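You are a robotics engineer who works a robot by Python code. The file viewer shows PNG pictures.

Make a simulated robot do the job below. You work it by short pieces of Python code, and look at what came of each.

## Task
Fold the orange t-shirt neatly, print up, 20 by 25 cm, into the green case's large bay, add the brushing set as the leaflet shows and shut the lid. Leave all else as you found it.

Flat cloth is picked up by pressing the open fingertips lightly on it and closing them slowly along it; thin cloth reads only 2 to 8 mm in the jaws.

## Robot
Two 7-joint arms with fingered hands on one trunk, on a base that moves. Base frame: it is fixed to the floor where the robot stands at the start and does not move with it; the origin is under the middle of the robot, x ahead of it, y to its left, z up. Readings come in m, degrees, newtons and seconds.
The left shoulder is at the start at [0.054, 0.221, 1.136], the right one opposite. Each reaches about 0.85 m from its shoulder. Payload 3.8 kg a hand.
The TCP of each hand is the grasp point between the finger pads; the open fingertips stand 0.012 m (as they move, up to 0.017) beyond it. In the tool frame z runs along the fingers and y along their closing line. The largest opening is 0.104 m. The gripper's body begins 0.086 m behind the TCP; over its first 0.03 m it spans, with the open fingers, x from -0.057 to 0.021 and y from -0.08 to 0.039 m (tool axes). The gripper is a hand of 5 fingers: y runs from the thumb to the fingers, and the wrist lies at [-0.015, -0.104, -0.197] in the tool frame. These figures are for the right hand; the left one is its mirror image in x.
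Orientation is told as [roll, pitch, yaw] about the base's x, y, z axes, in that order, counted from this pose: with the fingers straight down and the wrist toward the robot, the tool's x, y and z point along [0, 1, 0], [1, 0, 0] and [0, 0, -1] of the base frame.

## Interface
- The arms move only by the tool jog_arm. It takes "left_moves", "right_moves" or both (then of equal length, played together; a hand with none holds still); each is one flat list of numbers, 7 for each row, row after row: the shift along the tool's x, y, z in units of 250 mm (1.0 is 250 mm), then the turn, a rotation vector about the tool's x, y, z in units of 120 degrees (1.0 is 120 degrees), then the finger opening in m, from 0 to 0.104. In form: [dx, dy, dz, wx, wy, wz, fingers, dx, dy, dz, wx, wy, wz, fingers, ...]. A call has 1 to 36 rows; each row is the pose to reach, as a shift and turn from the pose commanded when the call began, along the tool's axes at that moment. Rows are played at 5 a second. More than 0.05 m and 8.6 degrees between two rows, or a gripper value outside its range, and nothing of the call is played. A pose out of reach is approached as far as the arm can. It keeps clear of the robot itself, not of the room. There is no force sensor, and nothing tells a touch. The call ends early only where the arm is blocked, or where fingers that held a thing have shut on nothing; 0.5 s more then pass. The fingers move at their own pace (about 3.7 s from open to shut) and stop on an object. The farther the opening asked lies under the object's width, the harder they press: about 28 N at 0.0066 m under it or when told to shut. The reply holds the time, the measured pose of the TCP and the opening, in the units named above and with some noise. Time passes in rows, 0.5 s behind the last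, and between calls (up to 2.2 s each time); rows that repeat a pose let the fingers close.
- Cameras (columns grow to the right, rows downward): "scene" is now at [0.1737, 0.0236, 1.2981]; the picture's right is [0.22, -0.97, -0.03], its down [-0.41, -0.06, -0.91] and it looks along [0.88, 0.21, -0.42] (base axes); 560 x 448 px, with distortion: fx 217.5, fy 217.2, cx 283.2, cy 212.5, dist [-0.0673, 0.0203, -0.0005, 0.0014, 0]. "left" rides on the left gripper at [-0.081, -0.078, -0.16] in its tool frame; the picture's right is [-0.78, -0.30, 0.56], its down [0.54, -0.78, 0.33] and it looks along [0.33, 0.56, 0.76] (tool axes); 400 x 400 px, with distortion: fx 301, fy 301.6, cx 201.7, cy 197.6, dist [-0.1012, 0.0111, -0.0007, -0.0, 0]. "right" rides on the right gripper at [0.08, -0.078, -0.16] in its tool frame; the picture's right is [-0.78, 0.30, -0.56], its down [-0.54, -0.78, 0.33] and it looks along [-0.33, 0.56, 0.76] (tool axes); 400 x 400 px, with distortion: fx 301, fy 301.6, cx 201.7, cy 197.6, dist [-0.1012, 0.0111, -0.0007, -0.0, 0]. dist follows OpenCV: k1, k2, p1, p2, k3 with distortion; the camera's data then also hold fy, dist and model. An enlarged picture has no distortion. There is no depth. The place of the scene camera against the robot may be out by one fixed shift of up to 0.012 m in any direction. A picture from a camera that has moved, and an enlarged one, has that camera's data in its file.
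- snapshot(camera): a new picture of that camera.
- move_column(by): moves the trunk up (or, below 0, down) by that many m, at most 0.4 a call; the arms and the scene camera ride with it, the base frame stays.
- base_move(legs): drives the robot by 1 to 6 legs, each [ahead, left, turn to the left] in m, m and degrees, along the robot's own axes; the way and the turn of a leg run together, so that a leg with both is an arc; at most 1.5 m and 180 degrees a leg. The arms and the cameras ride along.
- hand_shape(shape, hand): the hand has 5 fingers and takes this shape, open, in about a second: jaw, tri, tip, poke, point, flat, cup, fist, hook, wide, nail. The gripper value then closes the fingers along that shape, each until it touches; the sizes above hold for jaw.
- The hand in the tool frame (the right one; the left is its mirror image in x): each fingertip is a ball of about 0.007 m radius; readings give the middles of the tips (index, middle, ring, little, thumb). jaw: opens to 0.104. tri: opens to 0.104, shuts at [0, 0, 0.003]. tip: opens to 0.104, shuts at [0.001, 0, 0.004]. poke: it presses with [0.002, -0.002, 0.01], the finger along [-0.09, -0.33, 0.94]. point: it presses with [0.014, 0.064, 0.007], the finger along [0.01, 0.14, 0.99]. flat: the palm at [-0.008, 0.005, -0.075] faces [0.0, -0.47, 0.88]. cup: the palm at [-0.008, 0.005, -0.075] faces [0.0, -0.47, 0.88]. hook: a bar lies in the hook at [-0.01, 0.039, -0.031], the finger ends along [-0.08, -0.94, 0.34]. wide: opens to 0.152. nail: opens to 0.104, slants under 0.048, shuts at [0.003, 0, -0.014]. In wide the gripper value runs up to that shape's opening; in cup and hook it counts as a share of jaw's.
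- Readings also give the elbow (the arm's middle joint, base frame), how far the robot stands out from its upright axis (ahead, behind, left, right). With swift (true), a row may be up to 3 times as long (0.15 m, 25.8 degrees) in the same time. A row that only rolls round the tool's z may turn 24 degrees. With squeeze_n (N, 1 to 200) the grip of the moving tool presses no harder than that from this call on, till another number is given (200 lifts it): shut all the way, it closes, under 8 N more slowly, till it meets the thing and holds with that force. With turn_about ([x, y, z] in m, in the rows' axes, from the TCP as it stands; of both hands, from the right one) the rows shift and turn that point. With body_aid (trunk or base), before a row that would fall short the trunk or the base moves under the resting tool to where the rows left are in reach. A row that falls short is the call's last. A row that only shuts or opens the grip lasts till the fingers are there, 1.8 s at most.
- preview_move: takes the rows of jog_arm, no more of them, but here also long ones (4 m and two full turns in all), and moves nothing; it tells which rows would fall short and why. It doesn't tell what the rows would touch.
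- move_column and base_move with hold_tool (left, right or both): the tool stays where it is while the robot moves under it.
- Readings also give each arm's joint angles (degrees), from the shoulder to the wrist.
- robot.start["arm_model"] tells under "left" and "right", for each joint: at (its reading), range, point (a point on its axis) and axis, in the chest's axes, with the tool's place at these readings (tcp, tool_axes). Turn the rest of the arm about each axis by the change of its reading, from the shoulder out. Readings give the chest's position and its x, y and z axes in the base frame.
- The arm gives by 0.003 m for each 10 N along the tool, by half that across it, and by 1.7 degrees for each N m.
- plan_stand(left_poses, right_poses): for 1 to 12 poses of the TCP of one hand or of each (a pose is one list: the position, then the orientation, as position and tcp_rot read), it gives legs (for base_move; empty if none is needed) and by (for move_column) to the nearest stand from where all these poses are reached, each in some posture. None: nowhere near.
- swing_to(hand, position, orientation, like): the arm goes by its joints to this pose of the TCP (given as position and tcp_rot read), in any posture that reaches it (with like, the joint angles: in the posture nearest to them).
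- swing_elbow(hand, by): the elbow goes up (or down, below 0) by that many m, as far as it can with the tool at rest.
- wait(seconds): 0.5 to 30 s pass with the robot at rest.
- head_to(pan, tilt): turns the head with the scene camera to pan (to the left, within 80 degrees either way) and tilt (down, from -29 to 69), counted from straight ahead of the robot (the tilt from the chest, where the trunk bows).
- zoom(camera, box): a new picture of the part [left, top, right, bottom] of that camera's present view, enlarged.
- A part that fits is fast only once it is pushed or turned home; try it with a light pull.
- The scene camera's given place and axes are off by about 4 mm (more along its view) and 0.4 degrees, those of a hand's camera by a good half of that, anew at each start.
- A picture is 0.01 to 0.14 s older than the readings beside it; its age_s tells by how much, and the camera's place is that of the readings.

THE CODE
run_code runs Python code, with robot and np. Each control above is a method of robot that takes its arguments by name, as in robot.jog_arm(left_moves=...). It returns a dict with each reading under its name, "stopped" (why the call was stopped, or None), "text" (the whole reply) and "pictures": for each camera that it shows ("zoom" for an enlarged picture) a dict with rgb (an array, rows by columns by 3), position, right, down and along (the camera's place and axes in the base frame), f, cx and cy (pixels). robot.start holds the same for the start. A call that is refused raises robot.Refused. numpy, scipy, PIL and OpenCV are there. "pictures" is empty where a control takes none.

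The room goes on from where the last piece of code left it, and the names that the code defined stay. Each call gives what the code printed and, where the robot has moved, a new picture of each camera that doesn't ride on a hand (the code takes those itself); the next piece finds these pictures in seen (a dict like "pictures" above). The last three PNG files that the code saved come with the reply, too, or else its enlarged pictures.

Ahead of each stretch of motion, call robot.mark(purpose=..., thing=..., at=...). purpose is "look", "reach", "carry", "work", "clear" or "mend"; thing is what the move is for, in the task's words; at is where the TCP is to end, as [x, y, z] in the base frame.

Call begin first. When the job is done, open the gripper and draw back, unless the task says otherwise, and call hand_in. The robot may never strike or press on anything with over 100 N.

Request:
begin()

```text
The code runs in /workdir/runs/start0.
t: 0.0
left_position: [0.5502, 0.2217, 1.224]
left_tcp_rot: [0.2, 0.2, -0.3]
left_opening: 0.1037
left_shape: jaw
left_fingertips: [[-0.0056, 0.0592, 0.0036], [0.0114, 0.0585, 0.0038], [0.0284, 0.0597, 0.0001], [0.0437, 0.0569, -0.0196], [-0.0002, -0.0589, 0.0021]]
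left_joint angles: [120.0, 47.3, -69.6, 88.6, 79.2, -98.4, 38.3]
left_elbow: [0.254, 0.417, 1.2249]
right_position: [0.4759, -0.2981, 1.1612]
right_tcp_rot: [0.3, 0.3, 0.2]
right_opening: 0.1037
right_shape: jaw
right_fingertips: [[0.0067, 0.0578, 0.0029], [-0.0117, 0.0591, 0.0045], [-0.0285, 0.0588, 0.0005], [-0.0425, 0.0571, -0.0188], [-0.0003, -0.0591, 0.0025]]
right_joint angles: [100.5, 69.7, -51.9, 111.3, -98.8, 98.3, -143.0]
right_elbow: [0.176, -0.487, 1.1581]
trunk travel left (down, up): [-0.215, 0.241]
robot x, y, heading: [-0.0036, 0.0, -0.1]
stands out: [0.63, 0.32, 0.49, 0.56]
chest position: [0.0144, -0.0001, 1.1421]
chest axes: [[0.9883, 0.0, -0.1528], [0.0, 1.0, 0.0], [0.1528, 0.0, 0.9883]]
head pan, tilt: [12.9, 16.0]
at 0 s; pictures: scene
```

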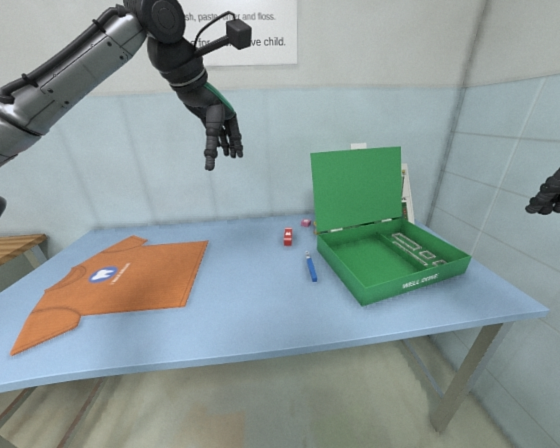

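```python
import numpy as np, json
from PIL import Image
print(robot.start.keys())
print({k:v for k,v in robot.start['pictures']['scene'].items() if k!='rgb'})
print(robot.start['arm_model'])
def save(p,name): Image.fromarray(p['rgb']).save(name)
z=robot.zoom(camera='scene',box=[270,130,490,320]); print({k:v for k,v in z['pictures']['zoom'].items() if k!='rgb'}, z['pictures']['zoom']['rgb'].shape); save(z['pictures']['zoom'],'a.png')
z=robot.zoom(camera='scene',box=[0,210,230,380]); save(z['pictures']['zoom'],'b.png')
z=robot.zoom(camera='scene',box=[150,0,320,100]); save(z['pictures']['zoom'],'c.png')
```

```text
dict_keys(['stopped', 'text', 't', 'left_position', 'left_tcp_rot', 'left_opening', 'left_shape', 'left_fingertips', 'left_joint angles', 'left_elbow', 'right_position', 'right_tcp_rot', 'right_opening', 'right_shape', 'right_fingertips', 'right_joint angles', 'right_elbow', 'trunk travel left (down, up)', 'robot x, y, heading', 'stands out', 'chest position', 'chest axes', 'head pan, tilt', 'pictures', 'arm_model'])
{'position': array([0.1737, 0.0236, 1.2981]), 'right': array([ 0.2198, -0.975 , -0.034 ]), 'down': array([-0.4131, -0.0614, -0.9086]), 'along': array([ 0.8838,  0.2138, -0.4162]), 'f': 217.5, 'cx': 283.2, 'cy': 212.5, 'fy': 217.2, 'dist': array([-0.0673,  0.0203, -0.0005,  0.0014,  0.    ]), 'model': 'radial', 'age_s': 0.032}
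{'left': {'at': [120.0, 47.27, -69.61, 88.59, 79.18, -98.39, 38.26], 'range': [[-66.0, 170.0], [-23.0, 147.0], [-147.0, 147.0], [2.0, 144.0], [-164.0, 164.0], [-115.0, 115.0], [-172.0, 172.0]], 'point': [[0.0397, 0.1521, 0.0002], [0.0397, 0.2211, 0.0002], [0.0911, 0.2855, 0.03], [0.2237, 0.4168, 0.1185], [0.2866, 0.3742, 0.1967], [0.3839, 0.2364, 0.3426], [0.4232, 0.2364, 0.3041]], 'axis': [[0.0, -1.0, 0.0], [-0.5003, 0.0, 0.8659], [-0.5875, -0.7346, -0.3395], [0.6905, -0.2364, -0.6836], [-0.4363, 0.6177, -0.6543], [-0.4371, -0.7811, -0.4459], [-0.7145, 0.0004, 0.6997]], 'slides': [False, False, False, False, False, False, False], 'tcp': [0.5166, 0.2216, 0.1631], 'tool_axes': [[0.005, 1.0, 0.0045], [0.9887, -0.0056, 0.1495], [0.1496, 0.0037, -0.9887]]}, 'right': {'at': [100.48, 69.72, -51.92, 111.3, -98.75, 98.25, -142.96], 'range': [[-66.0, 170.0], [-23.0, 147.0], [-147.0, 147.0], [2.0, 144.0], [-164.0, 164.0], [-115.0, 115.0], [-172.0, 172.0]], 'point': [[0.0397, -0.1521, 0.0002], [0.0397, -0.2211, 0.0002], [0.0695, -0.3033, 0.0058], [0.1574, -0.4869, 0.0406], [0.2204, -0.4474, 0.1203], [0.3203, -0.3147, 0.2692], [0.3595, -0.3143, 0.2306]], 'axis': [[0.0, -1.0, 0.0], [0.1821, 0.0, -0.9833], [0.3408, -0.938, 0.0631], [-0.7122, -0.2138, 0.6686], [0.448, 0.5949, 0.6674], [-0.4258, 0.7983, -0.4259], [0.7137, 0.007, -0.7004]], 'slides': [False, False, False, False, False, False, False], 'tcp': [0.4528, -0.2982, 0.0897], 'tool_axes': [[-0.0048, 1.0, 0.0051], [0.9889, 0.004, 0.1485], [0.1485, 0.0058, -0.9889]]}}
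{'position': array([0.1737, 0.0236, 1.2981]), 'right': array([ 0.2198, -0.975 , -0.034 ]), 'down': array([-0.4131, -0.0614, -0.9086]), 'along': array([ 0.8838,  0.2138, -0.4162]), 'f': 484.0, 'cx': 53.0, 'cy': 192.6, 'age_s': 0.032} (445, 560, 3)
at 0 s; pictures: a.png, b.png, c.png
```

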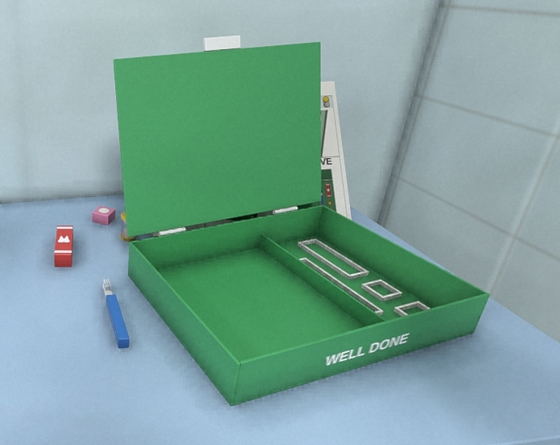

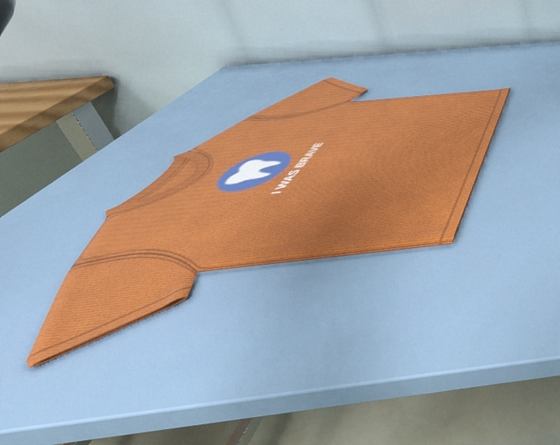

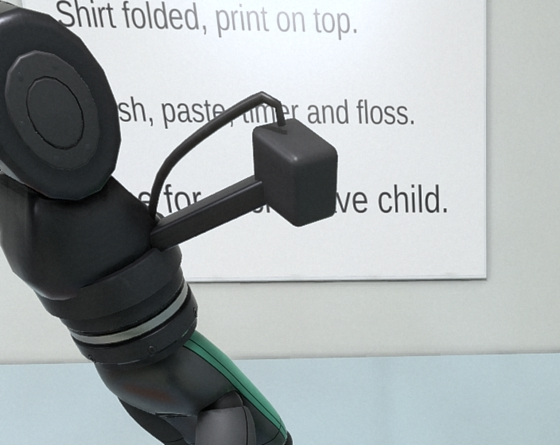

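```python
r=robot.snapshot(camera='right'); save(r['pictures']['right'],'a.png'); print({k:v for k,v in r['pictures']['right'].items() if k!='rgb'})
r=robot.snapshot(camera='left'); save(r['pictures']['left'],'b.png'); print({k:v for k,v in r['pictures']['left'].items() if k!='rgb'})
z=robot.zoom(camera='scene',box=[350,150,450,240]); save(z['pictures']['zoom'],'c.png')
```

```text
{'position': array([ 0.3976, -0.2195,  1.3229]), 'right': array([ 0.3024, -0.7779,  0.5508]), 'down': array([-0.776 , -0.5365, -0.3317]), 'along': array([ 0.5535, -0.3271, -0.7659]), 'f': 301.0, 'cx': 201.7, 'cy': 197.6, 'fy': 301.6, 'dist': array([-0.1012,  0.0111, -0.0007, -0.    ,  0.    ]), 'model': 'radial', 'age_s': 0.05}
{'position': array([0.4725, 0.1406, 1.3832]), 'right': array([-0.3023, -0.7725, -0.5583]), 'down': array([-0.7753,  0.5401, -0.3275]), 'along': array([ 0.5546,  0.3339, -0.7622]), 'f': 301.0, 'cx': 201.7, 'cy': 197.6, 'fy': 301.6, 'dist': array([-0.1012,  0.0111, -0.0007, -0.    ,  0.    ]), 'model': 'radial', 'age_s': 0.018}
at 0 s; pictures: a.png, b.png, c.png
```

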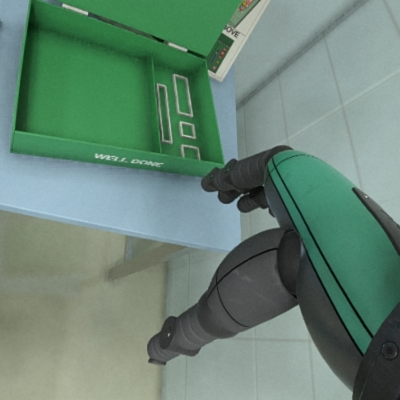

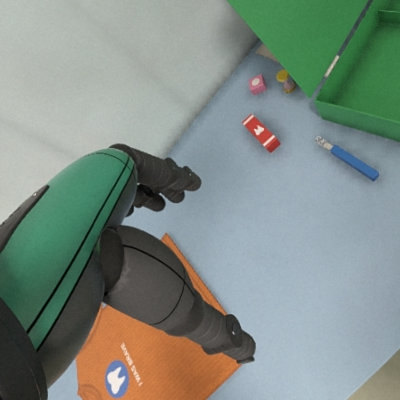

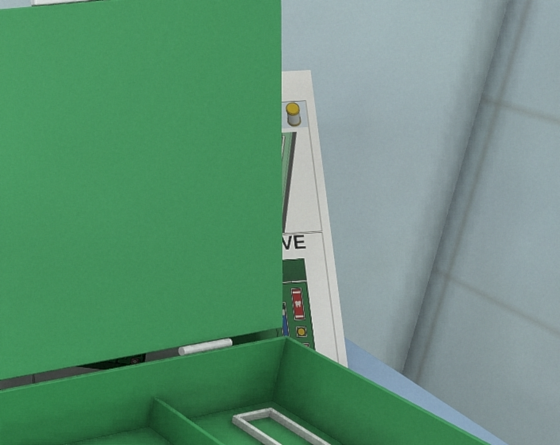

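```python
import cv2
from scipy.spatial.transform import Rotation as Rot
P0={'scene':robot.start['pictures']['scene'],'left':r['pictures']['left'],'right':robot.snapshot(camera='right')['pictures']['right']}
def ray(p,u,v):
    f=p['f']; fy=p.get('fy',f)
    if p.get('dist') is not None and len(p.get('dist'))>0:
        K=np.array([[f,0,p['cx']],[0,fy,p['cy']],[0,0,1]])
        x,y=cv2.undistortPointsIter(np.array([[[u,v]]],float),K,np.array(p['dist'],float),None,None,(cv2.TERM_CRITERIA_COUNT,50,0))[0,0]
    else: x,y=(u-p['cx'])/f,(v-p['cy'])/fy
    d=x*np.array(p['right'])+y*np.array(p['down'])+np.array(p['along'])
    return np.array(p['position']),d/np.linalg.norm(d)
def onz(p,u,v,z):
    o,d=ray(p,u,v); return o+d*(z-o[2])/d[2]
def proj(p,X):
    X=np.atleast_2d(np.array(X,float))-np.array(p['position'])
    R=np.array([p['right'],p['down'],p['along']]); c=X@R.T
    x=c[:,0]/c[:,2]; y=c[:,1]/c[:,2]
    if p.get('dist') is not None and len(p['dist'])>0:
        k1,k2,p1,p2,k3=p['dist']; r2=x*x+y*y; g=1+k1*r2+k2*r2**2+k3*r2**3
        x,y=x*g+2*p1*x*y+p2*(r2+2*x*x), y*g+p1*(r2+2*y*y)+2*p2*x*y
    return np.stack([p['f']*x+p['cx'],p.get('fy',p['f'])*y+p['cy']],1)
def tri(*obs):
    A=np.zeros((3,3));b=np.zeros(3);rs=[]
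    for p,u,v in obs:
        o,d=ray(p,u,v); M=np.eye(3)-np.outer(d,d);A+=M;b+=M@o;rs.append((o,d))
    X=np.linalg.solve(A,b)
    return X,[round(float(np.linalg.norm(np.cross(X-o,d))),4) for o,d in rs]
def Z(cam,box,name=None):
    p=robot.zoom(camera=cam,box=box)['pictures']['zoom']
    if name: save(p,name)
    return p
np.set_printoptions(precision=4,suppress=True)
zr=Z('right',[180,0,280,100],'a.png')
zl=Z('left',[220,50,400,230],'b.png')
zr2=Z('right',[0,0,240,240],'c.png')
print(zr['rgb'].shape)
```

```text
(400, 400, 3)
at 0 s; pictures: a.png, b.png, c.png
```

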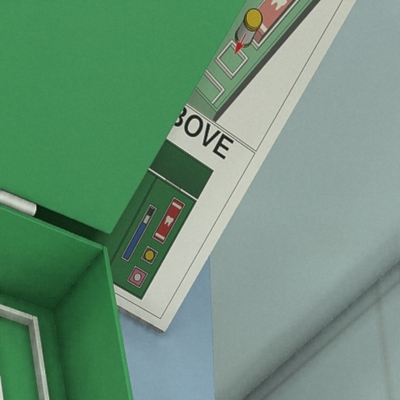

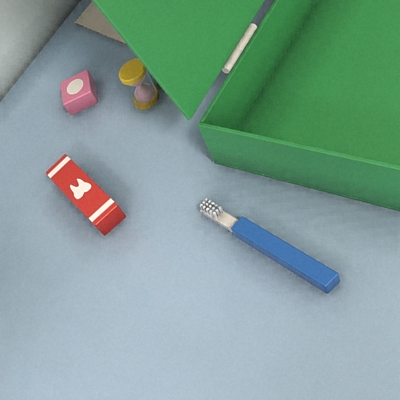

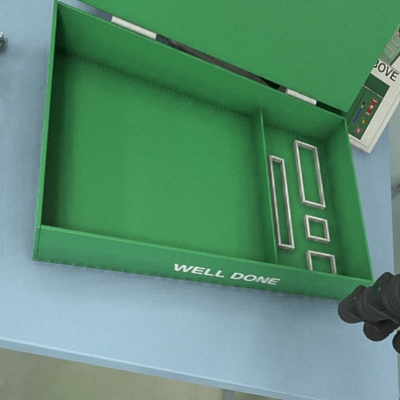

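```python
zr=Z('right',[200,30,250,80],'a.png')
zr=Z('right',[220,0,270,50],'b.png')
zs=Z('scene',[270,205,340,290],'c.png')
print(zs['rgb'].shape)
```

```text
(445, 560, 3)
at 0 s; pictures: a.png, b.png, c.png
```

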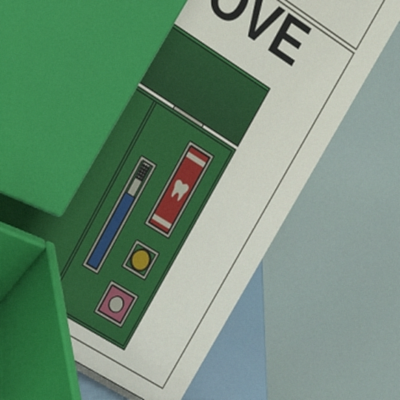

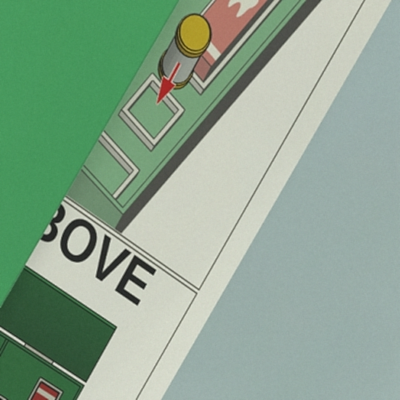

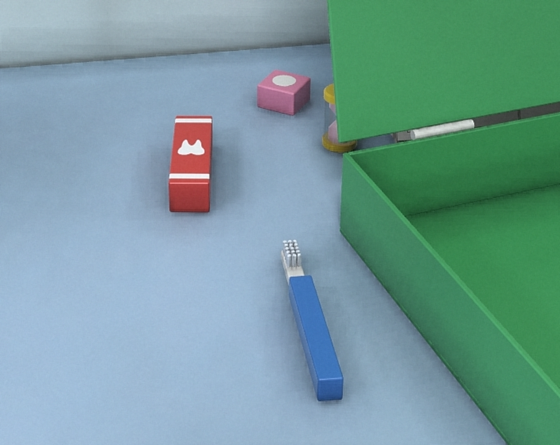

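```python
sC=Z('scene',[300,200,480,320],'a.png')
rC=Z('right',[0,0,240,240])
lC=Z('left',[220,50,400,230])
print(sC['rgb'].shape)
# brush end, case corner etc.
print('case back-left top corner',tri((zs,343,154),(lC,200,124)))
print('case back-left bottom corner',tri((zs,341,232),(lC,215,163)))
print('brush end top',tri((zs,330,378),(lC,335,280)))
print('floss top',tri((zs,284,81),(lC,76,86)))
print('paste tooth',tri((zs,191,148),(lC,81,188)))
print('brush head',tri((zs,291,249),(lC,210,207)))
lS=Z('left',[60,220,280,400],'b.png')
```

```text
(445, 560, 3)
case back-left top corner (array([0.8594, 0.0636, 0.8966]), [0.0025, 0.0025])
case back-left bottom corner (array([0.8628, 0.0643, 0.8289]), [0.0013, 0.0013])
brush end top (array([0.6862, 0.056 , 0.849 ]), [0.0021, 0.0021])
floss top (array([1.0463, 0.1284, 0.8549]), [0.0022, 0.0022])
paste tooth (array([0.9154, 0.1843, 0.8574]), [0.002, 0.002])
brush head (array([0.8126, 0.0944, 0.8454]), [0.0015, 0.0015])
at 0 s; pictures: a.png, b.png
```

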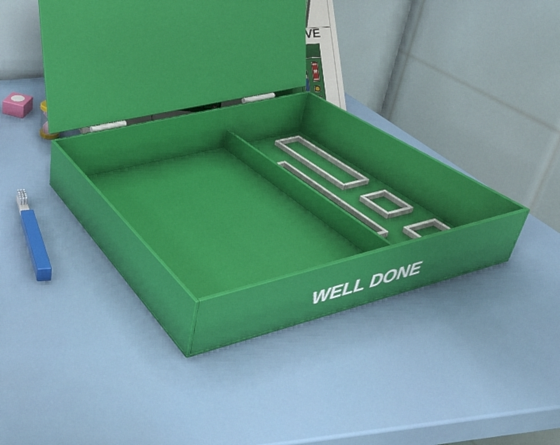

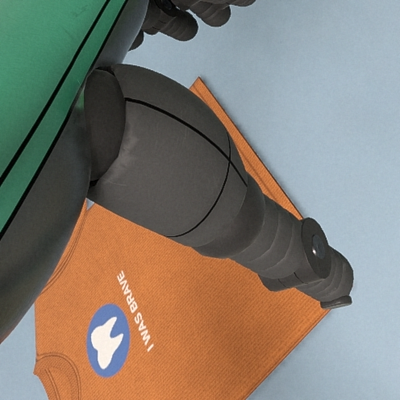

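```python
for n,a,b in [('FL top',(196,301),(37,227)),('FL bot',(189,357),(33,260)),('FR top',(529,209),(373,281)),('BR top',(308,92),(346,118)),('BL top',(51,141),(56,2)),('divider back top',(227,130),(260,109))]:
    print(n,tri((sC,*a),(rC,*b)))
sS=Z('scene',[0,210,230,380],'a.png')
print('hem far',tri((sS,509,88),(lS,198,76)))
print('logo',tri((sS,254,171),(lS,108,340)))
zt=0.828
pts={'hem far':(509,88),'hem near':(453,243),'armpit near':(198,272),'sleeve near in':(187,298),'sleeve near out':(28,366),'shoulder near':(72,267),'neck near':(107,212),'neck far':(175,156),'sleeve far out':(329,78),'sleeve far in':(367,90),'armpit far':(352,101),'logo':(254,171)}
for k,v in pts.items(): print(k,onz(sS,*v,zt))
s0=P0['scene']
for k,v in {'table FR':(549,310),'table front left':(0,385),'table BL':(96,228),'table back':(300,213),'tr':(420,221)}.items(): print(k,onz(s0,*v,zt))
```

```text
FL top (array([ 0.6297, -0.0826,  0.8747]), [0.0074, 0.0074])
FL bot (array([ 0.6264, -0.0836,  0.8117]), [0.0071, 0.0071])
FR top (array([ 0.8344, -0.4308,  0.8723]), [0.0039, 0.0039])
BR top (array([ 1.0939, -0.2851,  0.8698]), [0.0033, 0.0033])
BL top (array([0.8826, 0.0649, 0.8746]), [0.0059, 0.0059])
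divider back top (array([ 1.013, -0.169,  0.839]), [0.0061, 0.0061])
hem far (array([0.851 , 0.5126, 0.829 ]), [0.0021, 0.0021])
logo (array([0.5778, 0.7621, 0.8315]), [0.0006, 0.0006])
hem far [0.8524 0.5161 0.828 ]
hem near [0.5232 0.3966 0.828 ]
armpit near [0.4308 0.6616 0.828 ]
sleeve near in [0.4029 0.6374 0.828 ]
sleeve near out [0.3165 0.7111 0.828 ]
shoulder near [0.4066 0.8187 0.828 ]
neck near [0.4788 0.8872 0.828 ]
neck far [0.5854 0.9276 0.828 ]
sleeve far out [0.8261 0.8903 0.828 ]
sleeve far in [0.801  0.7785 0.828 ]
armpit far [0.7644 0.7762 0.828 ]
logo [0.5808 0.7686 0.828 ]
table FR [ 0.6858 -0.5405  0.828 ]
table front left [0.2739 0.6476 0.828 ]
table BL [0.8519 1.151  0.828 ]
table back [1.1787 0.1781 0.828 ]
tr [ 1.1726 -0.388   0.828 ]
at 0 s; pictures: a.png
```

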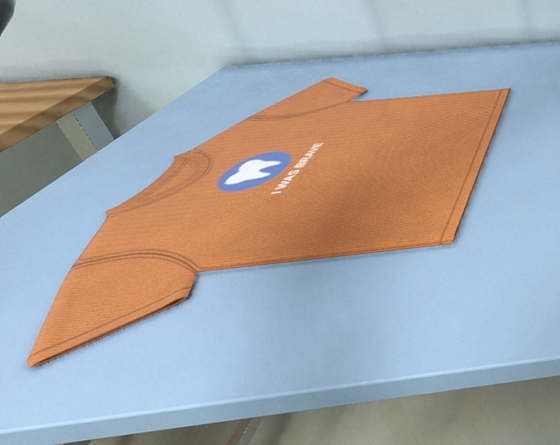

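```python
robot.mark(purpose='look',thing='orange t-shirt and the floor before it',at=[0.55,0.22,1.224])
h=robot.head_to(pan=52,tilt=38)
print(h['text'])
```

```text
t: 1.5
left_position: [0.5502, 0.2217, 1.224]
left_tcp_rot: [0.2, 0.2, -0.3]
left_opening: 0.1037
left_shape: jaw
left_fingertips: [[-0.0056, 0.0592, 0.0036], [0.0114, 0.0585, 0.0038], [0.0284, 0.0597, 0.0001], [0.0437, 0.0569, -0.0196], [-0.0002, -0.0589, 0.0021]]
left_joint angles: [120.0, 47.3, -69.6, 88.6, 79.2, -98.4, 38.3]
left_elbow: [0.254, 0.417, 1.2249]
right_position: [0.4759, -0.2981, 1.1612]
right_tcp_rot: [0.3, 0.3, 0.2]
right_opening: 0.1037
right_shape: jaw
right_fingertips: [[0.0067, 0.0578, 0.0029], [-0.0117, 0.0591, 0.0045], [-0.0285, 0.0588, 0.0005], [-0.0425, 0.0571, -0.0188], [-0.0003, -0.0591, 0.0025]]
right_joint angles: [100.5, 69.7, -51.9, 111.3, -98.8, 98.3, -143.0]
right_elbow: [0.176, -0.487, 1.1581]
trunk travel left (down, up): [-0.215, 0.241]
robot x, y, heading: [-0.0036, 0.0, -0.1]
stands out: [0.63, 0.32, 0.49, 0.56]
chest position: [0.0144, -0.0001, 1.1421]
chest axes: [[0.9883, 0.0, -0.1528], [0.0, 1.0, 0.0], [0.1528, 0.0, 0.9883]]
head pan, tilt: [52.0, 38.1]
at 1 s; pictures: scene
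```

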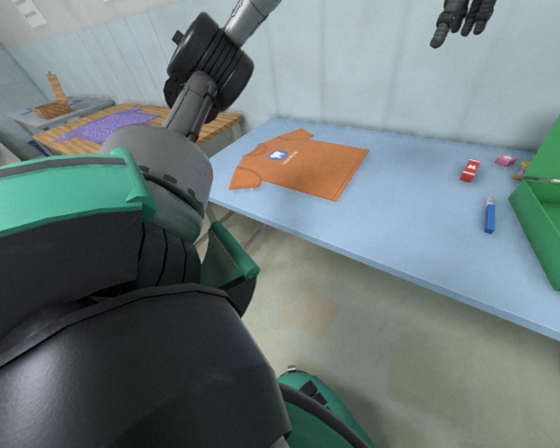

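```python
s1=seen['scene']
print({k:v for k,v in s1.items() if k!='rgb'})
z1=Z('scene',[220,105,380,225],'a.png')
z2=Z('scene',[150,150,310,290],'b.png')
z3=Z('scene',[225,160,285,205],'c.png')
```

```text
{'position': array([0.1242, 0.0762, 1.2658]), 'right': array([ 0.7791, -0.6152, -0.1205]), 'down': array([-0.4951, -0.486 , -0.7202]), 'along': array([ 0.3845,  0.6208, -0.6832]), 'f': 217.5, 'cx': 283.2, 'cy': 212.5, 'fy': 217.2, 'dist': array([-0.0673,  0.0203, -0.0005,  0.0014,  0.    ]), 'model': 'radial', 'age_s': 0.024}
at 1 s; pictures: a.png, b.png, c.png
```

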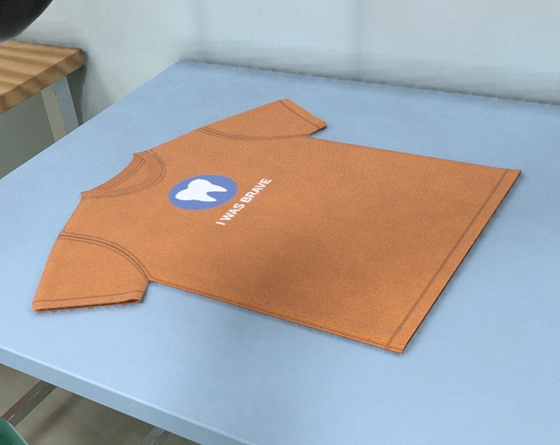

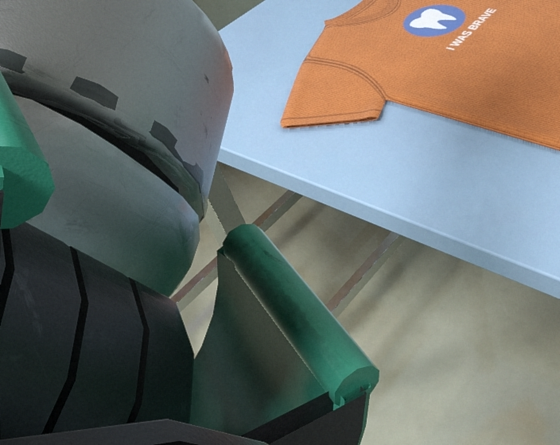

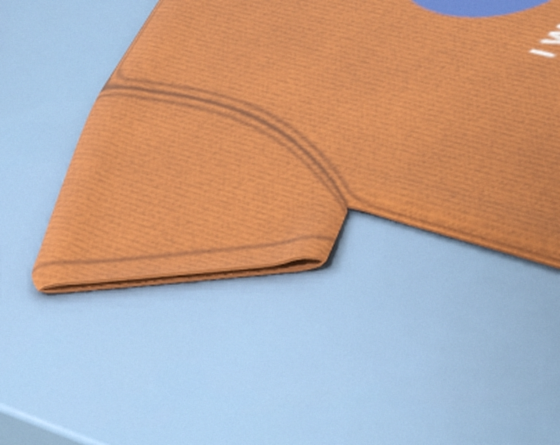

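```python
TH=np.radians(19.3); U=np.array([np.cos(TH),np.sin(TH),0]); V=np.array([-np.sin(TH),np.cos(TH),0]); EZ=np.array([0,0,1.])
def uv(X): X=np.array(X); return np.array([X@U,X@V,X[2]])
def xy(u,v,z): return u*U+v*V+z*EZ
for k,v in {'edge L':(207,197),'edge R':(560,335),'BL':(274,117),'left edge':(207,160)}.items(): print(k,uv(onz(s1,*v,zt)))
pts1={'hem far':(522,171),'hem near':(401,352),'armpit near':(150,280),'sleeve near in':(141,300),'sleeve near out':(33,309),'shoulder near':(60,235),'neck near':(81,194),'neck far':(135,153),'shoulder far':(200,128),'sleeve far out':(285,99),'sleeve far in':(327,125),'armpit far':(310,137),'logo':(202,191)}
for k,v in pts1.items(): print(k,uv(onz(z1,*v,zt)), uv(onz(sS,*pts[k],zt)) if k in pts else '')
for z in (0,0.15,0.3,0.5):
    print(z,'right leg foot',uv(onz(s0,440,430,z)),'left leg',uv(onz(z2,228,195,z)),'bar1',uv(onz(z2,295,198,z)),uv(onz(z2,175,300,z)),'bar2',uv(onz(z2,395,238,z)),uv(onz(z2,332,308,z)),'base',onz(s1,292,368,z),onz(s1,375,445,z))
zb=Z('scene',[250,340,400,448],'a.png')
zb2=Z('scene',[170,190,290,290],'b.png')
```

```text
edge L [0.4585 0.6084 0.828 ]
edge R [ 0.454  -0.2564  0.828 ]
BL [1.1523 0.7979 0.828 ]
left edge [0.6449 0.8124 0.828 ]
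hem far [0.9574 0.2043 0.828 ] [0.975  0.2053 0.828 ]
hem near [0.6145 0.2062 0.828 ] [0.6248 0.2014 0.828 ]
armpit near [0.6147 0.4816 0.828 ] [0.6252 0.482  0.828 ]
sleeve near in [0.5827 0.4694 0.828 ] [0.5909 0.4684 0.828 ]
sleeve near out [0.5248 0.5662 0.828 ] [0.5338 0.5665 0.828 ]
shoulder near [0.6461 0.6363 0.828 ] [0.6543 0.6383 0.828 ]
neck near [0.7311 0.6761 0.828 ] [0.7451 0.6791 0.828 ]
neck far [0.8454 0.6771 0.828 ] [0.8591 0.682  0.828 ]
shoulder far [0.9374 0.6328 0.828 ] 
sleeve far out [1.0557 0.5641 0.828 ] [1.0739 0.5672 0.828 ]
sleeve far in [0.9979 0.4688 0.828 ] [1.0133 0.47   0.828 ]
armpit far [0.9596 0.4742 0.828 ] [0.978  0.4799 0.828 ]
logo [0.7909 0.5326 0.828 ] [0.8022 0.5334 0.828 ]
0 right leg foot [ 0.5252 -0.7387  0.    ] left leg [0.9229 1.493  0.    ] bar1 [1.0021 1.2942 0.    ] [0.5747 1.3237 0.    ] bar2 [1.003 0.934 0.   ] [0.7446 0.9379 0.    ] base [0.1764 0.3211 0.    ] [ 0.2624 -0.0897  0.    ]
0.15 right leg foot [ 0.4844 -0.6574  0.15  ] left leg [0.8304 1.3198 0.15  ] bar1 [0.9002 1.1445 0.15  ] [0.5235 1.1705 0.15  ] bar2 [0.901 0.827 0.15 ] [0.6733 0.8304 0.15  ] base [0.1702 0.2921 0.15  ] [ 0.246 -0.07   0.15 ]
0.3 right leg foot [ 0.4435 -0.5761  0.3   ] left leg [0.7379 1.1465 0.3   ] bar1 [0.7984 0.9948 0.3   ] [0.4723 1.0173 0.3   ] bar2 [0.799 0.72  0.3  ] [0.6019 0.7229 0.3   ] base [0.164  0.2631 0.3   ] [ 0.2296 -0.0504  0.3   ]
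0.5 right leg foot [ 0.3891 -0.4677  0.5   ] left leg [0.6146 0.9155 0.5   ] bar1 [0.6625 0.7952 0.5   ] [0.404 0.813 0.5  ] bar2 [0.6631 0.5773 0.5   ] [0.5067 0.5796 0.5   ] base [0.1558 0.2244 0.5   ] [ 0.2078 -0.0242  0.5   ]
at 1 s; pictures: a.png, b.png
```

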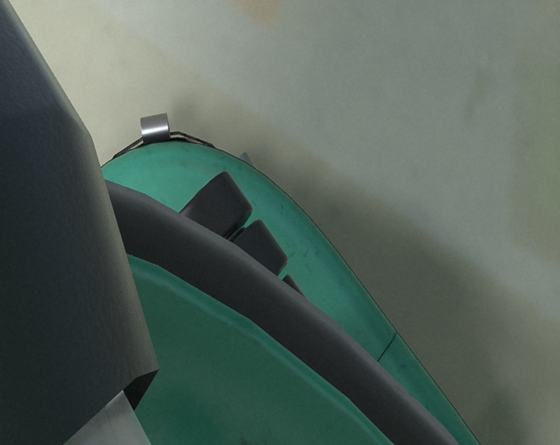

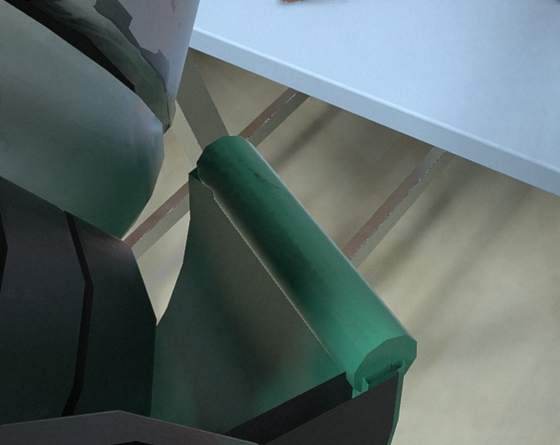

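```python
from scipy.optimize import least_squares
from scipy.spatial.transform import Slerp
R0=np.array([[0,1,0],[1,0,0],[0,0,-1.]]).T
def RPY(r,p,y): return Rot.from_euler('xyz',[r,p,y],degrees=True).as_matrix()@R0
def toRPY(R): return Rot.from_matrix(R@R0.T).as_euler('xyz',degrees=True)
AM=robot.start['arm_model']
def fk(side,q,full=False):
    m=AM[side]; R=np.eye(3); t=np.zeros(3); pts=[]
    for i in range(7):
        a=np.array(m['axis'][i]); a=a/np.linalg.norm(a); p=np.array(m['point'][i])
        pts.append(R@p+t)
        Ri=Rot.from_rotvec(a*np.radians(q[i]-m['at'][i])).as_matrix()
        t=R@(p-Ri@p)+t; R=R@Ri
    P=R@np.array(m['tcp'])+t; T=R@np.array(m['tool_axes']).T
    return (P,T,pts) if full else (P,T)
def chest(rd): return np.array(rd['chest position']),np.array(rd['chest axes']).T
def ik(side,P,R,ch,q0,w=0.02):
    c,C=ch; Pc=C.T@(P-c); Rc=C.T@R
    rg=np.array(AM[side]['range']); q0=np.clip(np.array(q0,float),rg[:,0]+3.1,rg[:,1]-3.1)
    def f(q):
        p,T=fk(side,q)
        return np.r_[(p-Pc)*100,Rot.from_matrix(T@Rc.T).as_rotvec()*20,(q-q0)*w*0.05]
    s=least_squares(f,q0,bounds=(rg[:,0]+3,rg[:,1]-3),max_nfev=60)
    e=f(s.x); return s.x,np.linalg.norm(e[:3])/100,np.degrees(np.linalg.norm(e[3:6])/20)
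rd=h
for s in ('left','right'):
    c,C=chest(rd); p,T=fk(s,rd[s+'_joint angles']); print(c+C@p,toRPY(C@T))
ch0=(np.array([0.018,0,1.142]),chest(rd)[1])
# robot-frame test of first fold
for name,P,rp in [('pinch',[0.72,0.2,0.84],(0,0,0)),('pinch p',[0.72,0.2,0.84],(0,-10,0)),('hang',[0.74,0.2,1.23],(0,-30,0)),('hang',[0.74,0.2,1.23],(0,-45,0)),('lay',[0.38,0.2,0.85],(0,-25,0)),('lay',[0.40,0.2,0.85],(0,0,0)),('sleeve',[0.76,0.14,0.84],(0,0,0))]:
    for s,sg in (('left',1),('right',-1)):
        q,e,a=ik(s,np.array(P)*[1,sg,1],RPY(*rp),ch0,rd[s+'_joint angles']); print(name,s,q.round(0),round(e,4),round(a,1))
print(RPY(0,-30,0)[:,2])
```

```text
[0.5498 0.2216 1.2244] [ 0.1699  0.1984 -0.2796]
[ 0.4756 -0.2984  1.1618] [0.2628 0.2195 0.2335]
pinch left [ 86.  31. -84.  60.  59. -52.  37.] 0.0 0.0
pinch right [  80.   30.  -73.   60. -128.   56. -146.] 0.0 0.0
pinch p left [ 82.  37. -84.  71.  44. -46.  51.] 0.0 0.0
pinch p right [  75.   36.  -71.   71. -141.   50. -135.] 0.0 0.0
hang left [113.  36. -75.  72.  54. -61.  39.] 0.0 0.0
hang right [ 106.   35.  -64.   72. -132.   65. -144.] 0.0 0.0
hang left [105.  44. -72.  86.  34. -52.  54.] 0.0 0.0
hang right [  97.   41.  -61.   86. -150.   55. -132.] 0.0 0.0
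lay left [  99.   69. -144.  141.  -30.  -74.  118.] 0.0496 5.6
lay right [ -30.   22.    7.  141. -161.   36. -169.] 0.0454 10.8
lay left [ 109.   74. -120.  141.   39.  -65.   81.] 0.0066 1.5
lay right [  97.   76. -108.  141. -141.   67. -102.] 0.0066 1.5
sleeve left [ 87.  12. -84.  34.  63. -49.  30.] 0.0 0.0
sleeve right [  85.   11.  -74.   34. -125.   52. -152.] 0.0 0.0
[ 0.5    0.    -0.866]
at 1 s; pictures: none, as the robot has not moved
```

```python
def leg_to(rd,x,y,hd):
    x0,y0,h0=rd['robot x, y, heading']; th=np.radians(hd-h0); a0=np.radians(h0)
    d=np.array([[np.cos(a0),np.sin(a0)],[-np.sin(a0),np.cos(a0)]])@np.array([x-x0,y-y0])
    if abs(th)>1e-4:
        M=np.array([[np.sin(th),-(1-np.cos(th))],[1-np.cos(th),np.sin(th)]])/th; d=np.linalg.solve(M,d)
    return [float(d[0]),float(d[1]),float(hd-h0)]
def brief(rd):
    print('t',rd['t'],'stopped',rd['stopped'])
    for s in ('left','right'):
        print(s,'uvz',uv(rd[s+'_position']),'rot',rd[s+'_tcp_rot'],'open',rd[s+'_opening'],'q',rd[s+'_joint angles'])
    b=rd['robot x, y, heading']; print('base uv',uv([b[0],b[1],0])[:2],b[2],'chest',uv(rd['chest position']),rd['trunk travel left (down, up)'])
B=xy(0.17,0.42,0)
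robot.mark(purpose='reach',thing='orange t-shirt',at=list(xy(0.72,0.64,1.30)))
rd=robot.base_move(legs=[leg_to(h,B[0],B[1],19.3)]); brief(rd)
rd=robot.move_column(by=0.07); brief(rd)
rd=robot.head_to(pan=0,tilt=38); print(rd['text'])
```

```text
t 4.7 stopped None
left uvz [0.7215 0.6439 1.2236] rot [0.2, 0.2, 19.3] open 0.1037 q [120.0, 47.3, -69.6, 88.6, 79.2, -98.4, 38.2]
right uvz [0.65   0.1234 1.1613] rot [0.3, 0.3, 19.8] open 0.1037 q [100.5, 69.7, -51.9, 111.3, -98.8, 98.3, -142.9]
base uv [0.1705 0.4172] 19.6 chest [0.1869 0.4191 1.1423] [-0.215, 0.241]
t 6.1 stopped None
left uvz [0.7209 0.6424 1.2933] rot [0.0, 0.4, 19.2] open 0.1037 q [96.2, 35.1, -40.5, 84.1, 57.2, -111.0, 29.9]
right uvz [0.6501 0.1218 1.2297] rot [0.3, 0.1, 19.9] open 0.1037 q [87.8, 64.6, -43.4, 108.0, -104.5, 100.4, -145.2]
base uv [0.1704 0.417 ] 19.6 chest [0.1651 0.4177 1.214 ] [-0.285, 0.171]
t: 7.7
left_position: [0.468, 0.8447, 1.2941]
left_tcp_rot: [0.1, 0.4, 19.2]
left_opening: 0.1037
left_shape: jaw
left_fingertips: [[-0.0056, 0.0592, 0.0036], [0.0114, 0.0585, 0.0038], [0.0284, 0.0597, 0.0001], [0.0437, 0.0569, -0.0196], [-0.0002, -0.0589, 0.0021]]
left_joint angles: [96.3, 35.0, -40.5, 84.0, 57.2, -111.0, 29.9]
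left_elbow: [0.1648, 0.8969, 1.2421]
right_position: [0.5726, 0.3303, 1.2311]
right_tcp_rot: [0.3, 0.1, 19.8]
right_opening: 0.1037
right_shape: jaw
right_fingertips: [[0.0067, 0.0578, 0.0029], [-0.0117, 0.0591, 0.0045], [-0.0285, 0.0588, 0.0005], [-0.0425, 0.0571, -0.0188], [-0.0003, -0.0591, 0.0025]]
right_joint angles: [88.0, 64.4, -43.5, 107.9, -104.5, 100.6, -145.1]
right_elbow: [0.352, 0.0632, 1.216]
trunk travel left (down, up): [-0.285, 0.171]
robot x, y, heading: [0.0231, 0.45, 19.6]
stands out: [0.63, 0.36, 0.45, 0.55]
chest position: [0.0176, 0.4487, 1.214]
chest axes: [[0.9391, 0.3345, -0.0784], [-0.3355, 0.942, 0.0], [0.0739, 0.0263, 0.9969]]
head pan, tilt: [0.1, 38.1]
at 8 s; pictures: scene
```

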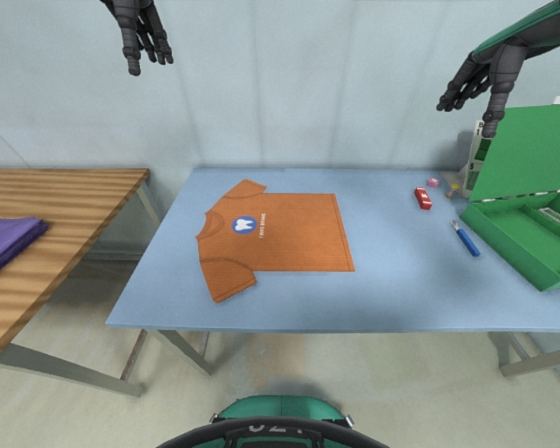

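```python
s2=seen['scene']
z4=Z('scene',[185,165,365,310],'a.png')
z5=Z('scene',[440,110,530,200],'b.png')
z6=Z('scene',[190,195,260,255],'c.png')
```

```text
at 8 s; pictures: a.png, b.png, c.png
```

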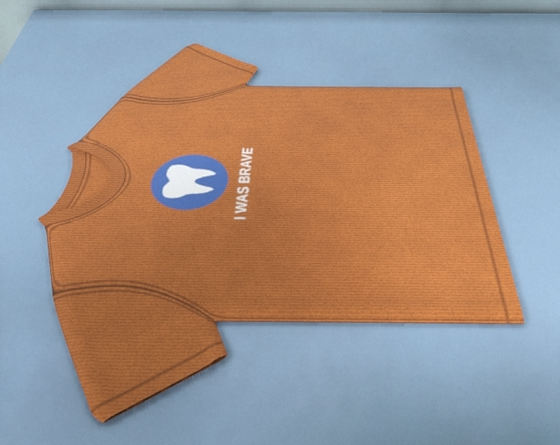

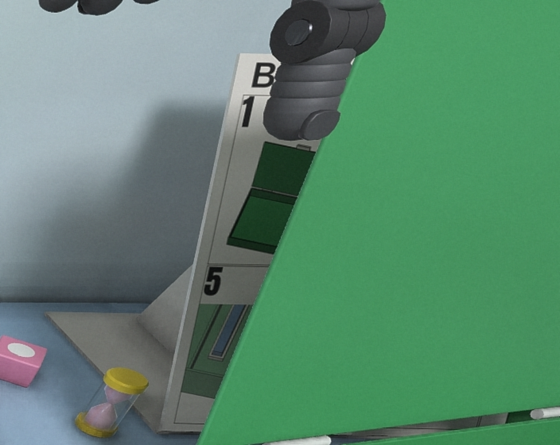

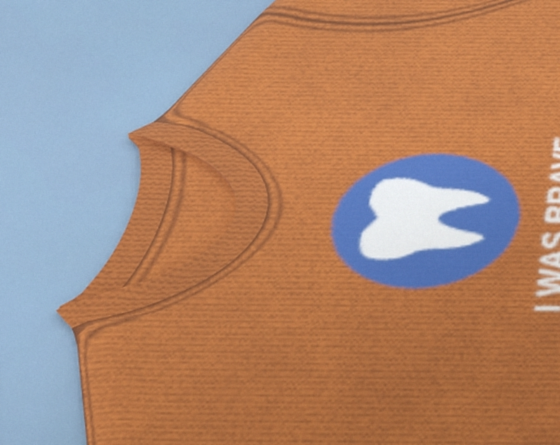

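```python
l2=robot.snapshot(camera='left')['pictures']['left']; r2=robot.snapshot(camera='right')['pictures']['right']
Image.fromarray(np.hstack([l2['rgb'],r2['rgb']])).save('a.png')
pts4={'hem far':(461,87),'hem near':(524,323),'armpit near':(216,321),'sleeve near in':(227,356),'sleeve near out':(99,422),'neck near':(39,219),'neck far':(67,147),'sleeve far out':(193,43),'sleeve far in':(258,67),'armpit far':(246,86),'logo':(189,181)}
for k,v in pts4.items(): print(k,uv(onz(z4,*v,zt)), uv(onz(z1,*pts1[k],zt)),uv(onz(sS,*pts[k],zt)), uv(tri((z4,*v),(z1,*pts1[k]),(sS,*pts[k]))[0]))
```

```text
hem far [0.9745 0.2232 0.828 ] [0.9574 0.2043 0.828 ] [0.975  0.2053 0.828 ] [1.0048 0.2145 0.806 ]
hem near [0.6269 0.225  0.828 ] [0.6145 0.2062 0.828 ] [0.6248 0.2014 0.828 ] [0.6446 0.215  0.8026]
armpit near [0.6271 0.5023 0.828 ] [0.6147 0.4816 0.828 ] [0.6252 0.482  0.828 ] [0.643  0.5061 0.8048]
sleeve near in [0.5927 0.4891 0.828 ] [0.5827 0.4694 0.828 ] [0.5909 0.4684 0.828 ] [0.6072 0.492  0.8055]
sleeve near out [0.5345 0.5857 0.828 ] [0.5248 0.5662 0.828 ] [0.5338 0.5665 0.828 ] [0.5457 0.5924 0.8069]
neck near [0.7469 0.6995 0.828 ] [0.7311 0.6761 0.828 ] [0.7451 0.6791 0.828 ] [0.7686 0.7132 0.8039]
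neck far [0.8571 0.701  0.828 ] [0.8454 0.6771 0.828 ] [0.8591 0.682  0.828 ] [0.8868 0.7144 0.8041]
sleeve far out [1.0736 0.5834 0.828 ] [1.0557 0.5641 0.828 ] [1.0739 0.5672 0.828 ] [1.1049 0.5904 0.8078]
sleeve far in [1.0168 0.4884 0.828 ] [0.9979 0.4688 0.828 ] [1.0133 0.47   0.828 ] [1.0468 0.4918 0.8062]
armpit far [0.9749 0.5013 0.828 ] [0.9596 0.4742 0.828 ] [0.978  0.4799 0.828 ] [1.0158 0.5054 0.8002]
logo [0.8029 0.5513 0.828 ] [0.7909 0.5326 0.828 ] [0.8022 0.5334 0.828 ] [0.8247 0.5567 0.8074]
at 8 s; pictures: a.png
```

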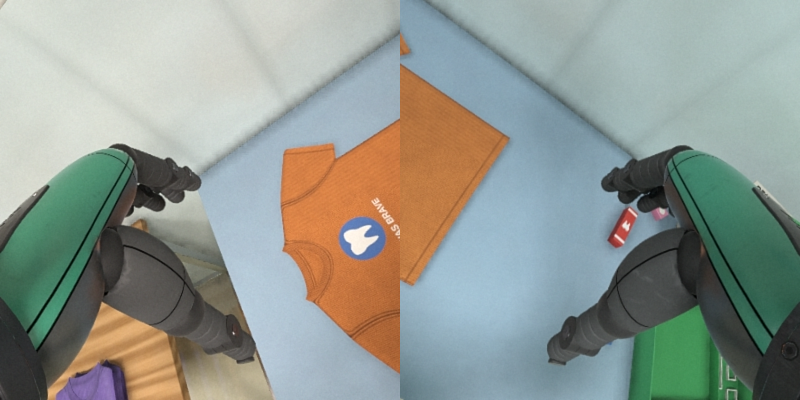

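```python
l2z=Z('left',[230,130,400,310]); r2z=Z('right',[0,110,180,290]); r2y=Z('right',[190,170,290,270])
Image.fromarray(np.hstack([l2z['rgb'],r2z['rgb'],r2y['rgb']])).save('a.png')
z7=Z('scene',[400,165,500,265],'b.png')
z8=Z('scene',[440,180,560,300],'c.png')
```

```text
at 8 s; pictures: a.png, b.png, c.png
```

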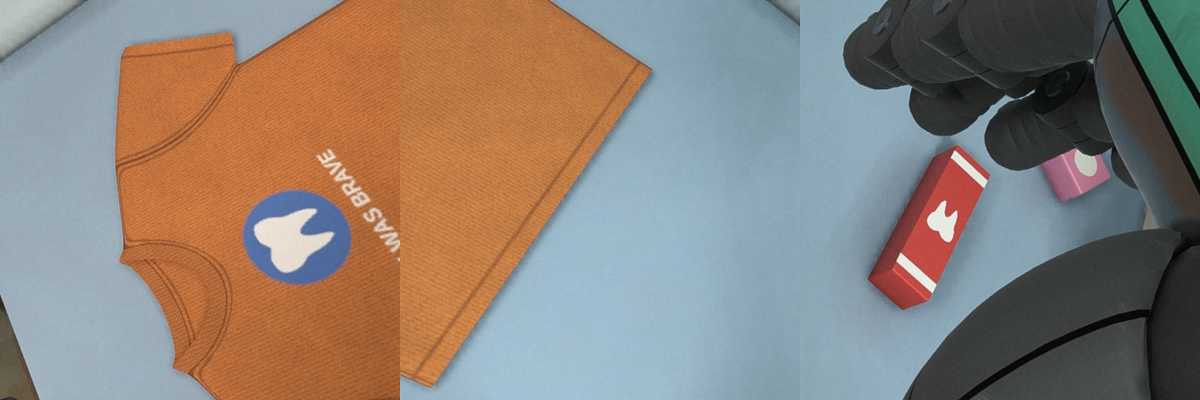

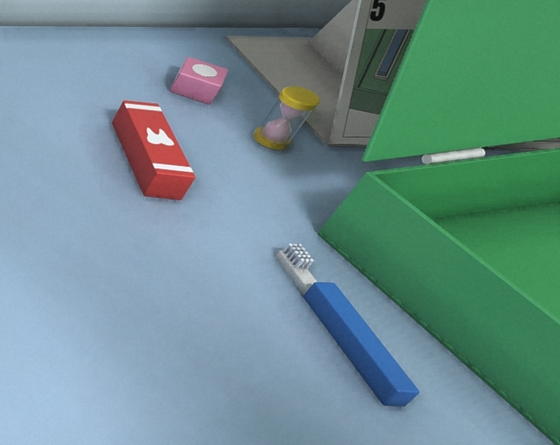

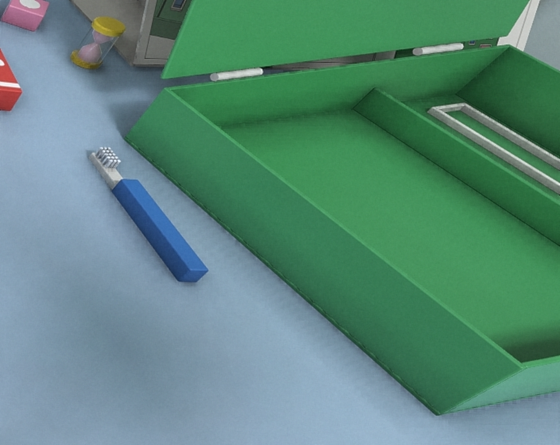

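```python
OBS=[] # name, pic, cam, stand, u, v
def add(p,cam,st,d):
    for k,v in d.items(): OBS.append((k,p,cam,st,v[0],v[1]))
add(sS,'scene',0,{k:v for k,v in pts.items() if k!='shoulder near'}); add(z1,'scene',0,{k:v for k,v in pts1.items() if 'shoulder' not in k}); add(z4,'scene',1,pts4)
add(lS,'left',0,{'hem far':(198,76),'logo':(108,340)})
add(l2z,'left',1,{'logo':(298,238),'neck far':(119,261),'neck near':(173,368),'sleeve far out':(124,47),'sleeve far in':(233,32),'armpit far':(237,64)})
add(r2z,'right',1,{'hem far':(252,69),'hem near':(32,387)})
add(r2y,'right',1,{'paste':(143,221)})
add(zs,'scene',0,{'BLt':(343,154),'BLb':(341,232),'brush end':(330,378),'floss':(284,81),'paste':(191,148),'brush head':(291,248)})
add(lC,'left',0,{'BLt':(200,124),'BLb':(215,163),'brush end':(335,280),'floss':(76,86),'paste':(81,188),'brush head':(209,207),'timer':(131,71)})
add(z7,'scene',1,{'BLt':(367,172),'BLb':(318,233),'brush end':(407,391),'floss':(204,70),'paste':(160,137),'brush head':(300,254),'timer':(300,96)})
add(sC,'scene',0,{'FLt':(196,301),'FLb':(189,357),'FRt':(529,209),'BRt':(308,92),'BLt':(51,141),'div':(227,130)})
add(rC,'right',0,{'FLt':(37,227),'FLb':(33,260),'FRt':(373,281),'BRt':(346,118),'BLt':(56,2),'div':(260,109)})
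add(z8,'scene',1,{'FLt':(524,367),'FLb':(436,415),'BLt':(165,89),'BLb':(126,138),'BRt':(507,45),'div':(376,89)})
HEAD={0:-0.1,1:19.6}; BASEP={0:np.array([-0.0036,0,0]),1:np.array([0.0231,0.45,0])}
def Rz(d): return Rot.from_euler('z',d,degrees=True).as_matrix()
def corr(p,cam,hd,par):
    q=dict(p); R=np.array([p['right'],p['down'],p['along']]).T
    c=par[cam]; pos=np.array(p['position'])+R@c[:3]
    if cam=='scene': pos=pos+Rz(hd)@par['shift']
    R=R@Rot.from_rotvec(c[3:6]).as_matrix()
    q['position']=pos; q['right'],q['down'],q['along']=R.T; return q
def BA(odo=0.0005,verbose=True):
    names=sorted(set(o[0] for o in OBS)); X0=[]
    for n in names: X0.append(tri(*[(o[1],o[4],o[5]) for o in OBS if o[0]==n])[0])
    views=sorted(set((o[2],tuple(np.round(o[1]['position'],2))) for o in OBS if o[2]!='scene'))
    nst=max(o[3] for o in OBS)
    def unpack(x):
        par={'scene':x[0:6],'left':x[6:12],'right':x[12:18],'shift':x[18:21]}; k=23
        od=x[k:k+3*nst].reshape(-1,3); k+=3*nst
        vw=x[k:k+3*len(views)].reshape(-1,3); k+=3*len(views)
        return par,x[21],x[22],od,vw,x[k:].reshape(-1,3)
    def f(x):
        par,ztab,th,od,vw,X=unpack(x); r=[]
        for n,p,cam,st,u,v in OBS:
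            q=corr(p,cam,HEAD[st],par); Xn=X[names.index(n)]
            if cam!='scene': q['position']=q['position']+vw[views.index((cam,tuple(np.round(p['position'],2))))]
            if st>0: Xn=Rz(np.degrees(od[st-1,2]))@(Xn-BASEP[st])+BASEP[st]+np.r_[od[st-1,:2],0]
            r+=list((proj(q,Xn)[0]-[u,v])/1.5)
        r+=list(par['scene']/np.array([.003,.003,.005,.005,.005,.005]))+list(par['shift']/0.006)
        for c in ('left','right'): r+=list(par[c]/np.array([.002,.002,.003,.003,.003,.003]))
        r+=list((vw/0.002).ravel())+list((od/np.array([odo,odo,odo])).ravel())
        for n,Xn in zip(names,X):
            if n in pts4: r.append((Xn[2]-ztab-th)/0.001)
            if n in ('BLb','FLb'): r.append((Xn[2]-ztab)/0.001)
        r.append((th-0.003)/0.001)
        return np.array(r)
    x0=np.r_[np.zeros(21),0.82,0.003,np.zeros(3*nst),np.zeros(3*len(views)),np.ravel(X0)]
    s=least_squares(f,x0,loss='soft_l1',f_scale=2,x_scale=0.01)
    par,ztab,th,od,vw,X=unpack(s.x)
    cov=np.linalg.inv(s.jac.T@s.jac)
    if verbose:
        print('cost',s.cost,'n',len(s.fun),'ztab',ztab,'+-',cov[21,21]**.5,'odo',od); print(par); print(vw)
    return par,ztab,dict(zip(names,X)),s
par,ztab,XX,s_=BA(0.0005)
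par2,ztab2,XX2,s2_=BA(0.006)
for n in XX: print(n,uv(XX[n]),uv(XX2[n]))
```

```text
cost 28.82004203860845 n 214 ztab 0.801637180426897 +- 0.0030317366341416204 odo [[0.0001 0.     0.0001]]
{'scene': array([ 0.0025,  0.0022, -0.0061, -0.0012, -0.0015, -0.0046]), 'left': array([-0.0006,  0.0002,  0.0029, -0.0014, -0.0014, -0.0065]), 'right': array([ 0.0008, -0.0001, -0.0013, -0.0025,  0.0014,  0.0051]), 'shift': array([-0.0082, -0.0021, -0.0023])}
[[ 0.0011 -0.0001 -0.0003]
 [-0.0003  0.0015 -0.0003]
 [-0.0003  0.0011  0.0002]
 [ 0.0007 -0.0013  0.0007]]
cost 28.522183072319486 n 214 ztab 0.8040771740139443 +- 0.005100435916759837 odo [[0.0009 0.0023 0.0004]]
{'scene': array([ 0.0022,  0.0018, -0.0068, -0.0014, -0.0022, -0.0049]), 'left': array([-0.0003,  0.0001,  0.0024, -0.0015, -0.001 , -0.0068]), 'right': array([ 0.0007, -0.0002, -0.0014, -0.002 ,  0.0012,  0.0047]), 'shift': array([-0.0068, -0.0033, -0.0024])}
[[ 0.0012 -0.0002 -0.0004]
 [-0.0005  0.0012 -0.0003]
 [-0.0004  0.0012  0.0002]
 [ 0.0009 -0.0012  0.0007]]
BLb [ 0.8556 -0.2336  0.802 ] [ 0.8533 -0.2335  0.8045]
BLt [ 0.8545 -0.2331  0.8703] [ 0.8522 -0.233   0.8726]
BRt [ 0.931  -0.6327  0.8693] [ 0.9283 -0.6306  0.8717]
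FLb [ 0.5638 -0.2883  0.8013] [ 0.5626 -0.2882  0.8038]
FLt [ 0.5635 -0.2885  0.8703] [ 0.5623 -0.2883  0.8726]
FRt [ 0.6397 -0.6874  0.8695] [ 0.6383 -0.685   0.8721]
armpit far [0.9926 0.5016 0.8038] [0.9896 0.4989 0.8062]
armpit near [0.6259 0.5016 0.8046] [0.6243 0.4988 0.8069]
brush end [ 0.6808 -0.1814  0.8183] [ 0.6791 -0.1815  0.8208]
brush head [ 0.8161 -0.1858  0.8187] [ 0.8139 -0.1859  0.8212]
div [ 0.8988 -0.4987  0.8351] [ 0.8962 -0.4974  0.8375]
floss [ 1.0644 -0.233   0.8259] [ 1.0611 -0.2327  0.8284]
hem far [0.9903 0.2127 0.8046] [0.9873 0.2111 0.807 ]
hem near [0.627  0.2109 0.8047] [0.6254 0.2092 0.8071]
logo [0.8072 0.5525 0.8054] [0.8049 0.5497 0.8077]
neck far [0.8669 0.7094 0.8043] [0.8643 0.7061 0.8067]
neck near [0.7508 0.7088 0.8039] [0.7486 0.7054 0.8063]
paste [ 0.9505 -0.1318  0.8303] [ 0.9477 -0.132   0.8327]
sleeve far in [1.0276 0.4879 0.8051] [1.0244 0.4853 0.8075]
sleeve far out [1.0898 0.589  0.8047] [1.0864 0.5861 0.8071]
sleeve near in [0.5906 0.4876 0.8047] [0.5891 0.4849 0.807 ]
sleeve near out [0.5296 0.5883 0.8047] [0.5282 0.5852 0.8071]
timer [ 0.9801 -0.2617  0.8559] [ 0.9772 -0.2614  0.8582]
at 8 s; pictures: none, as the robot has not moved
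```

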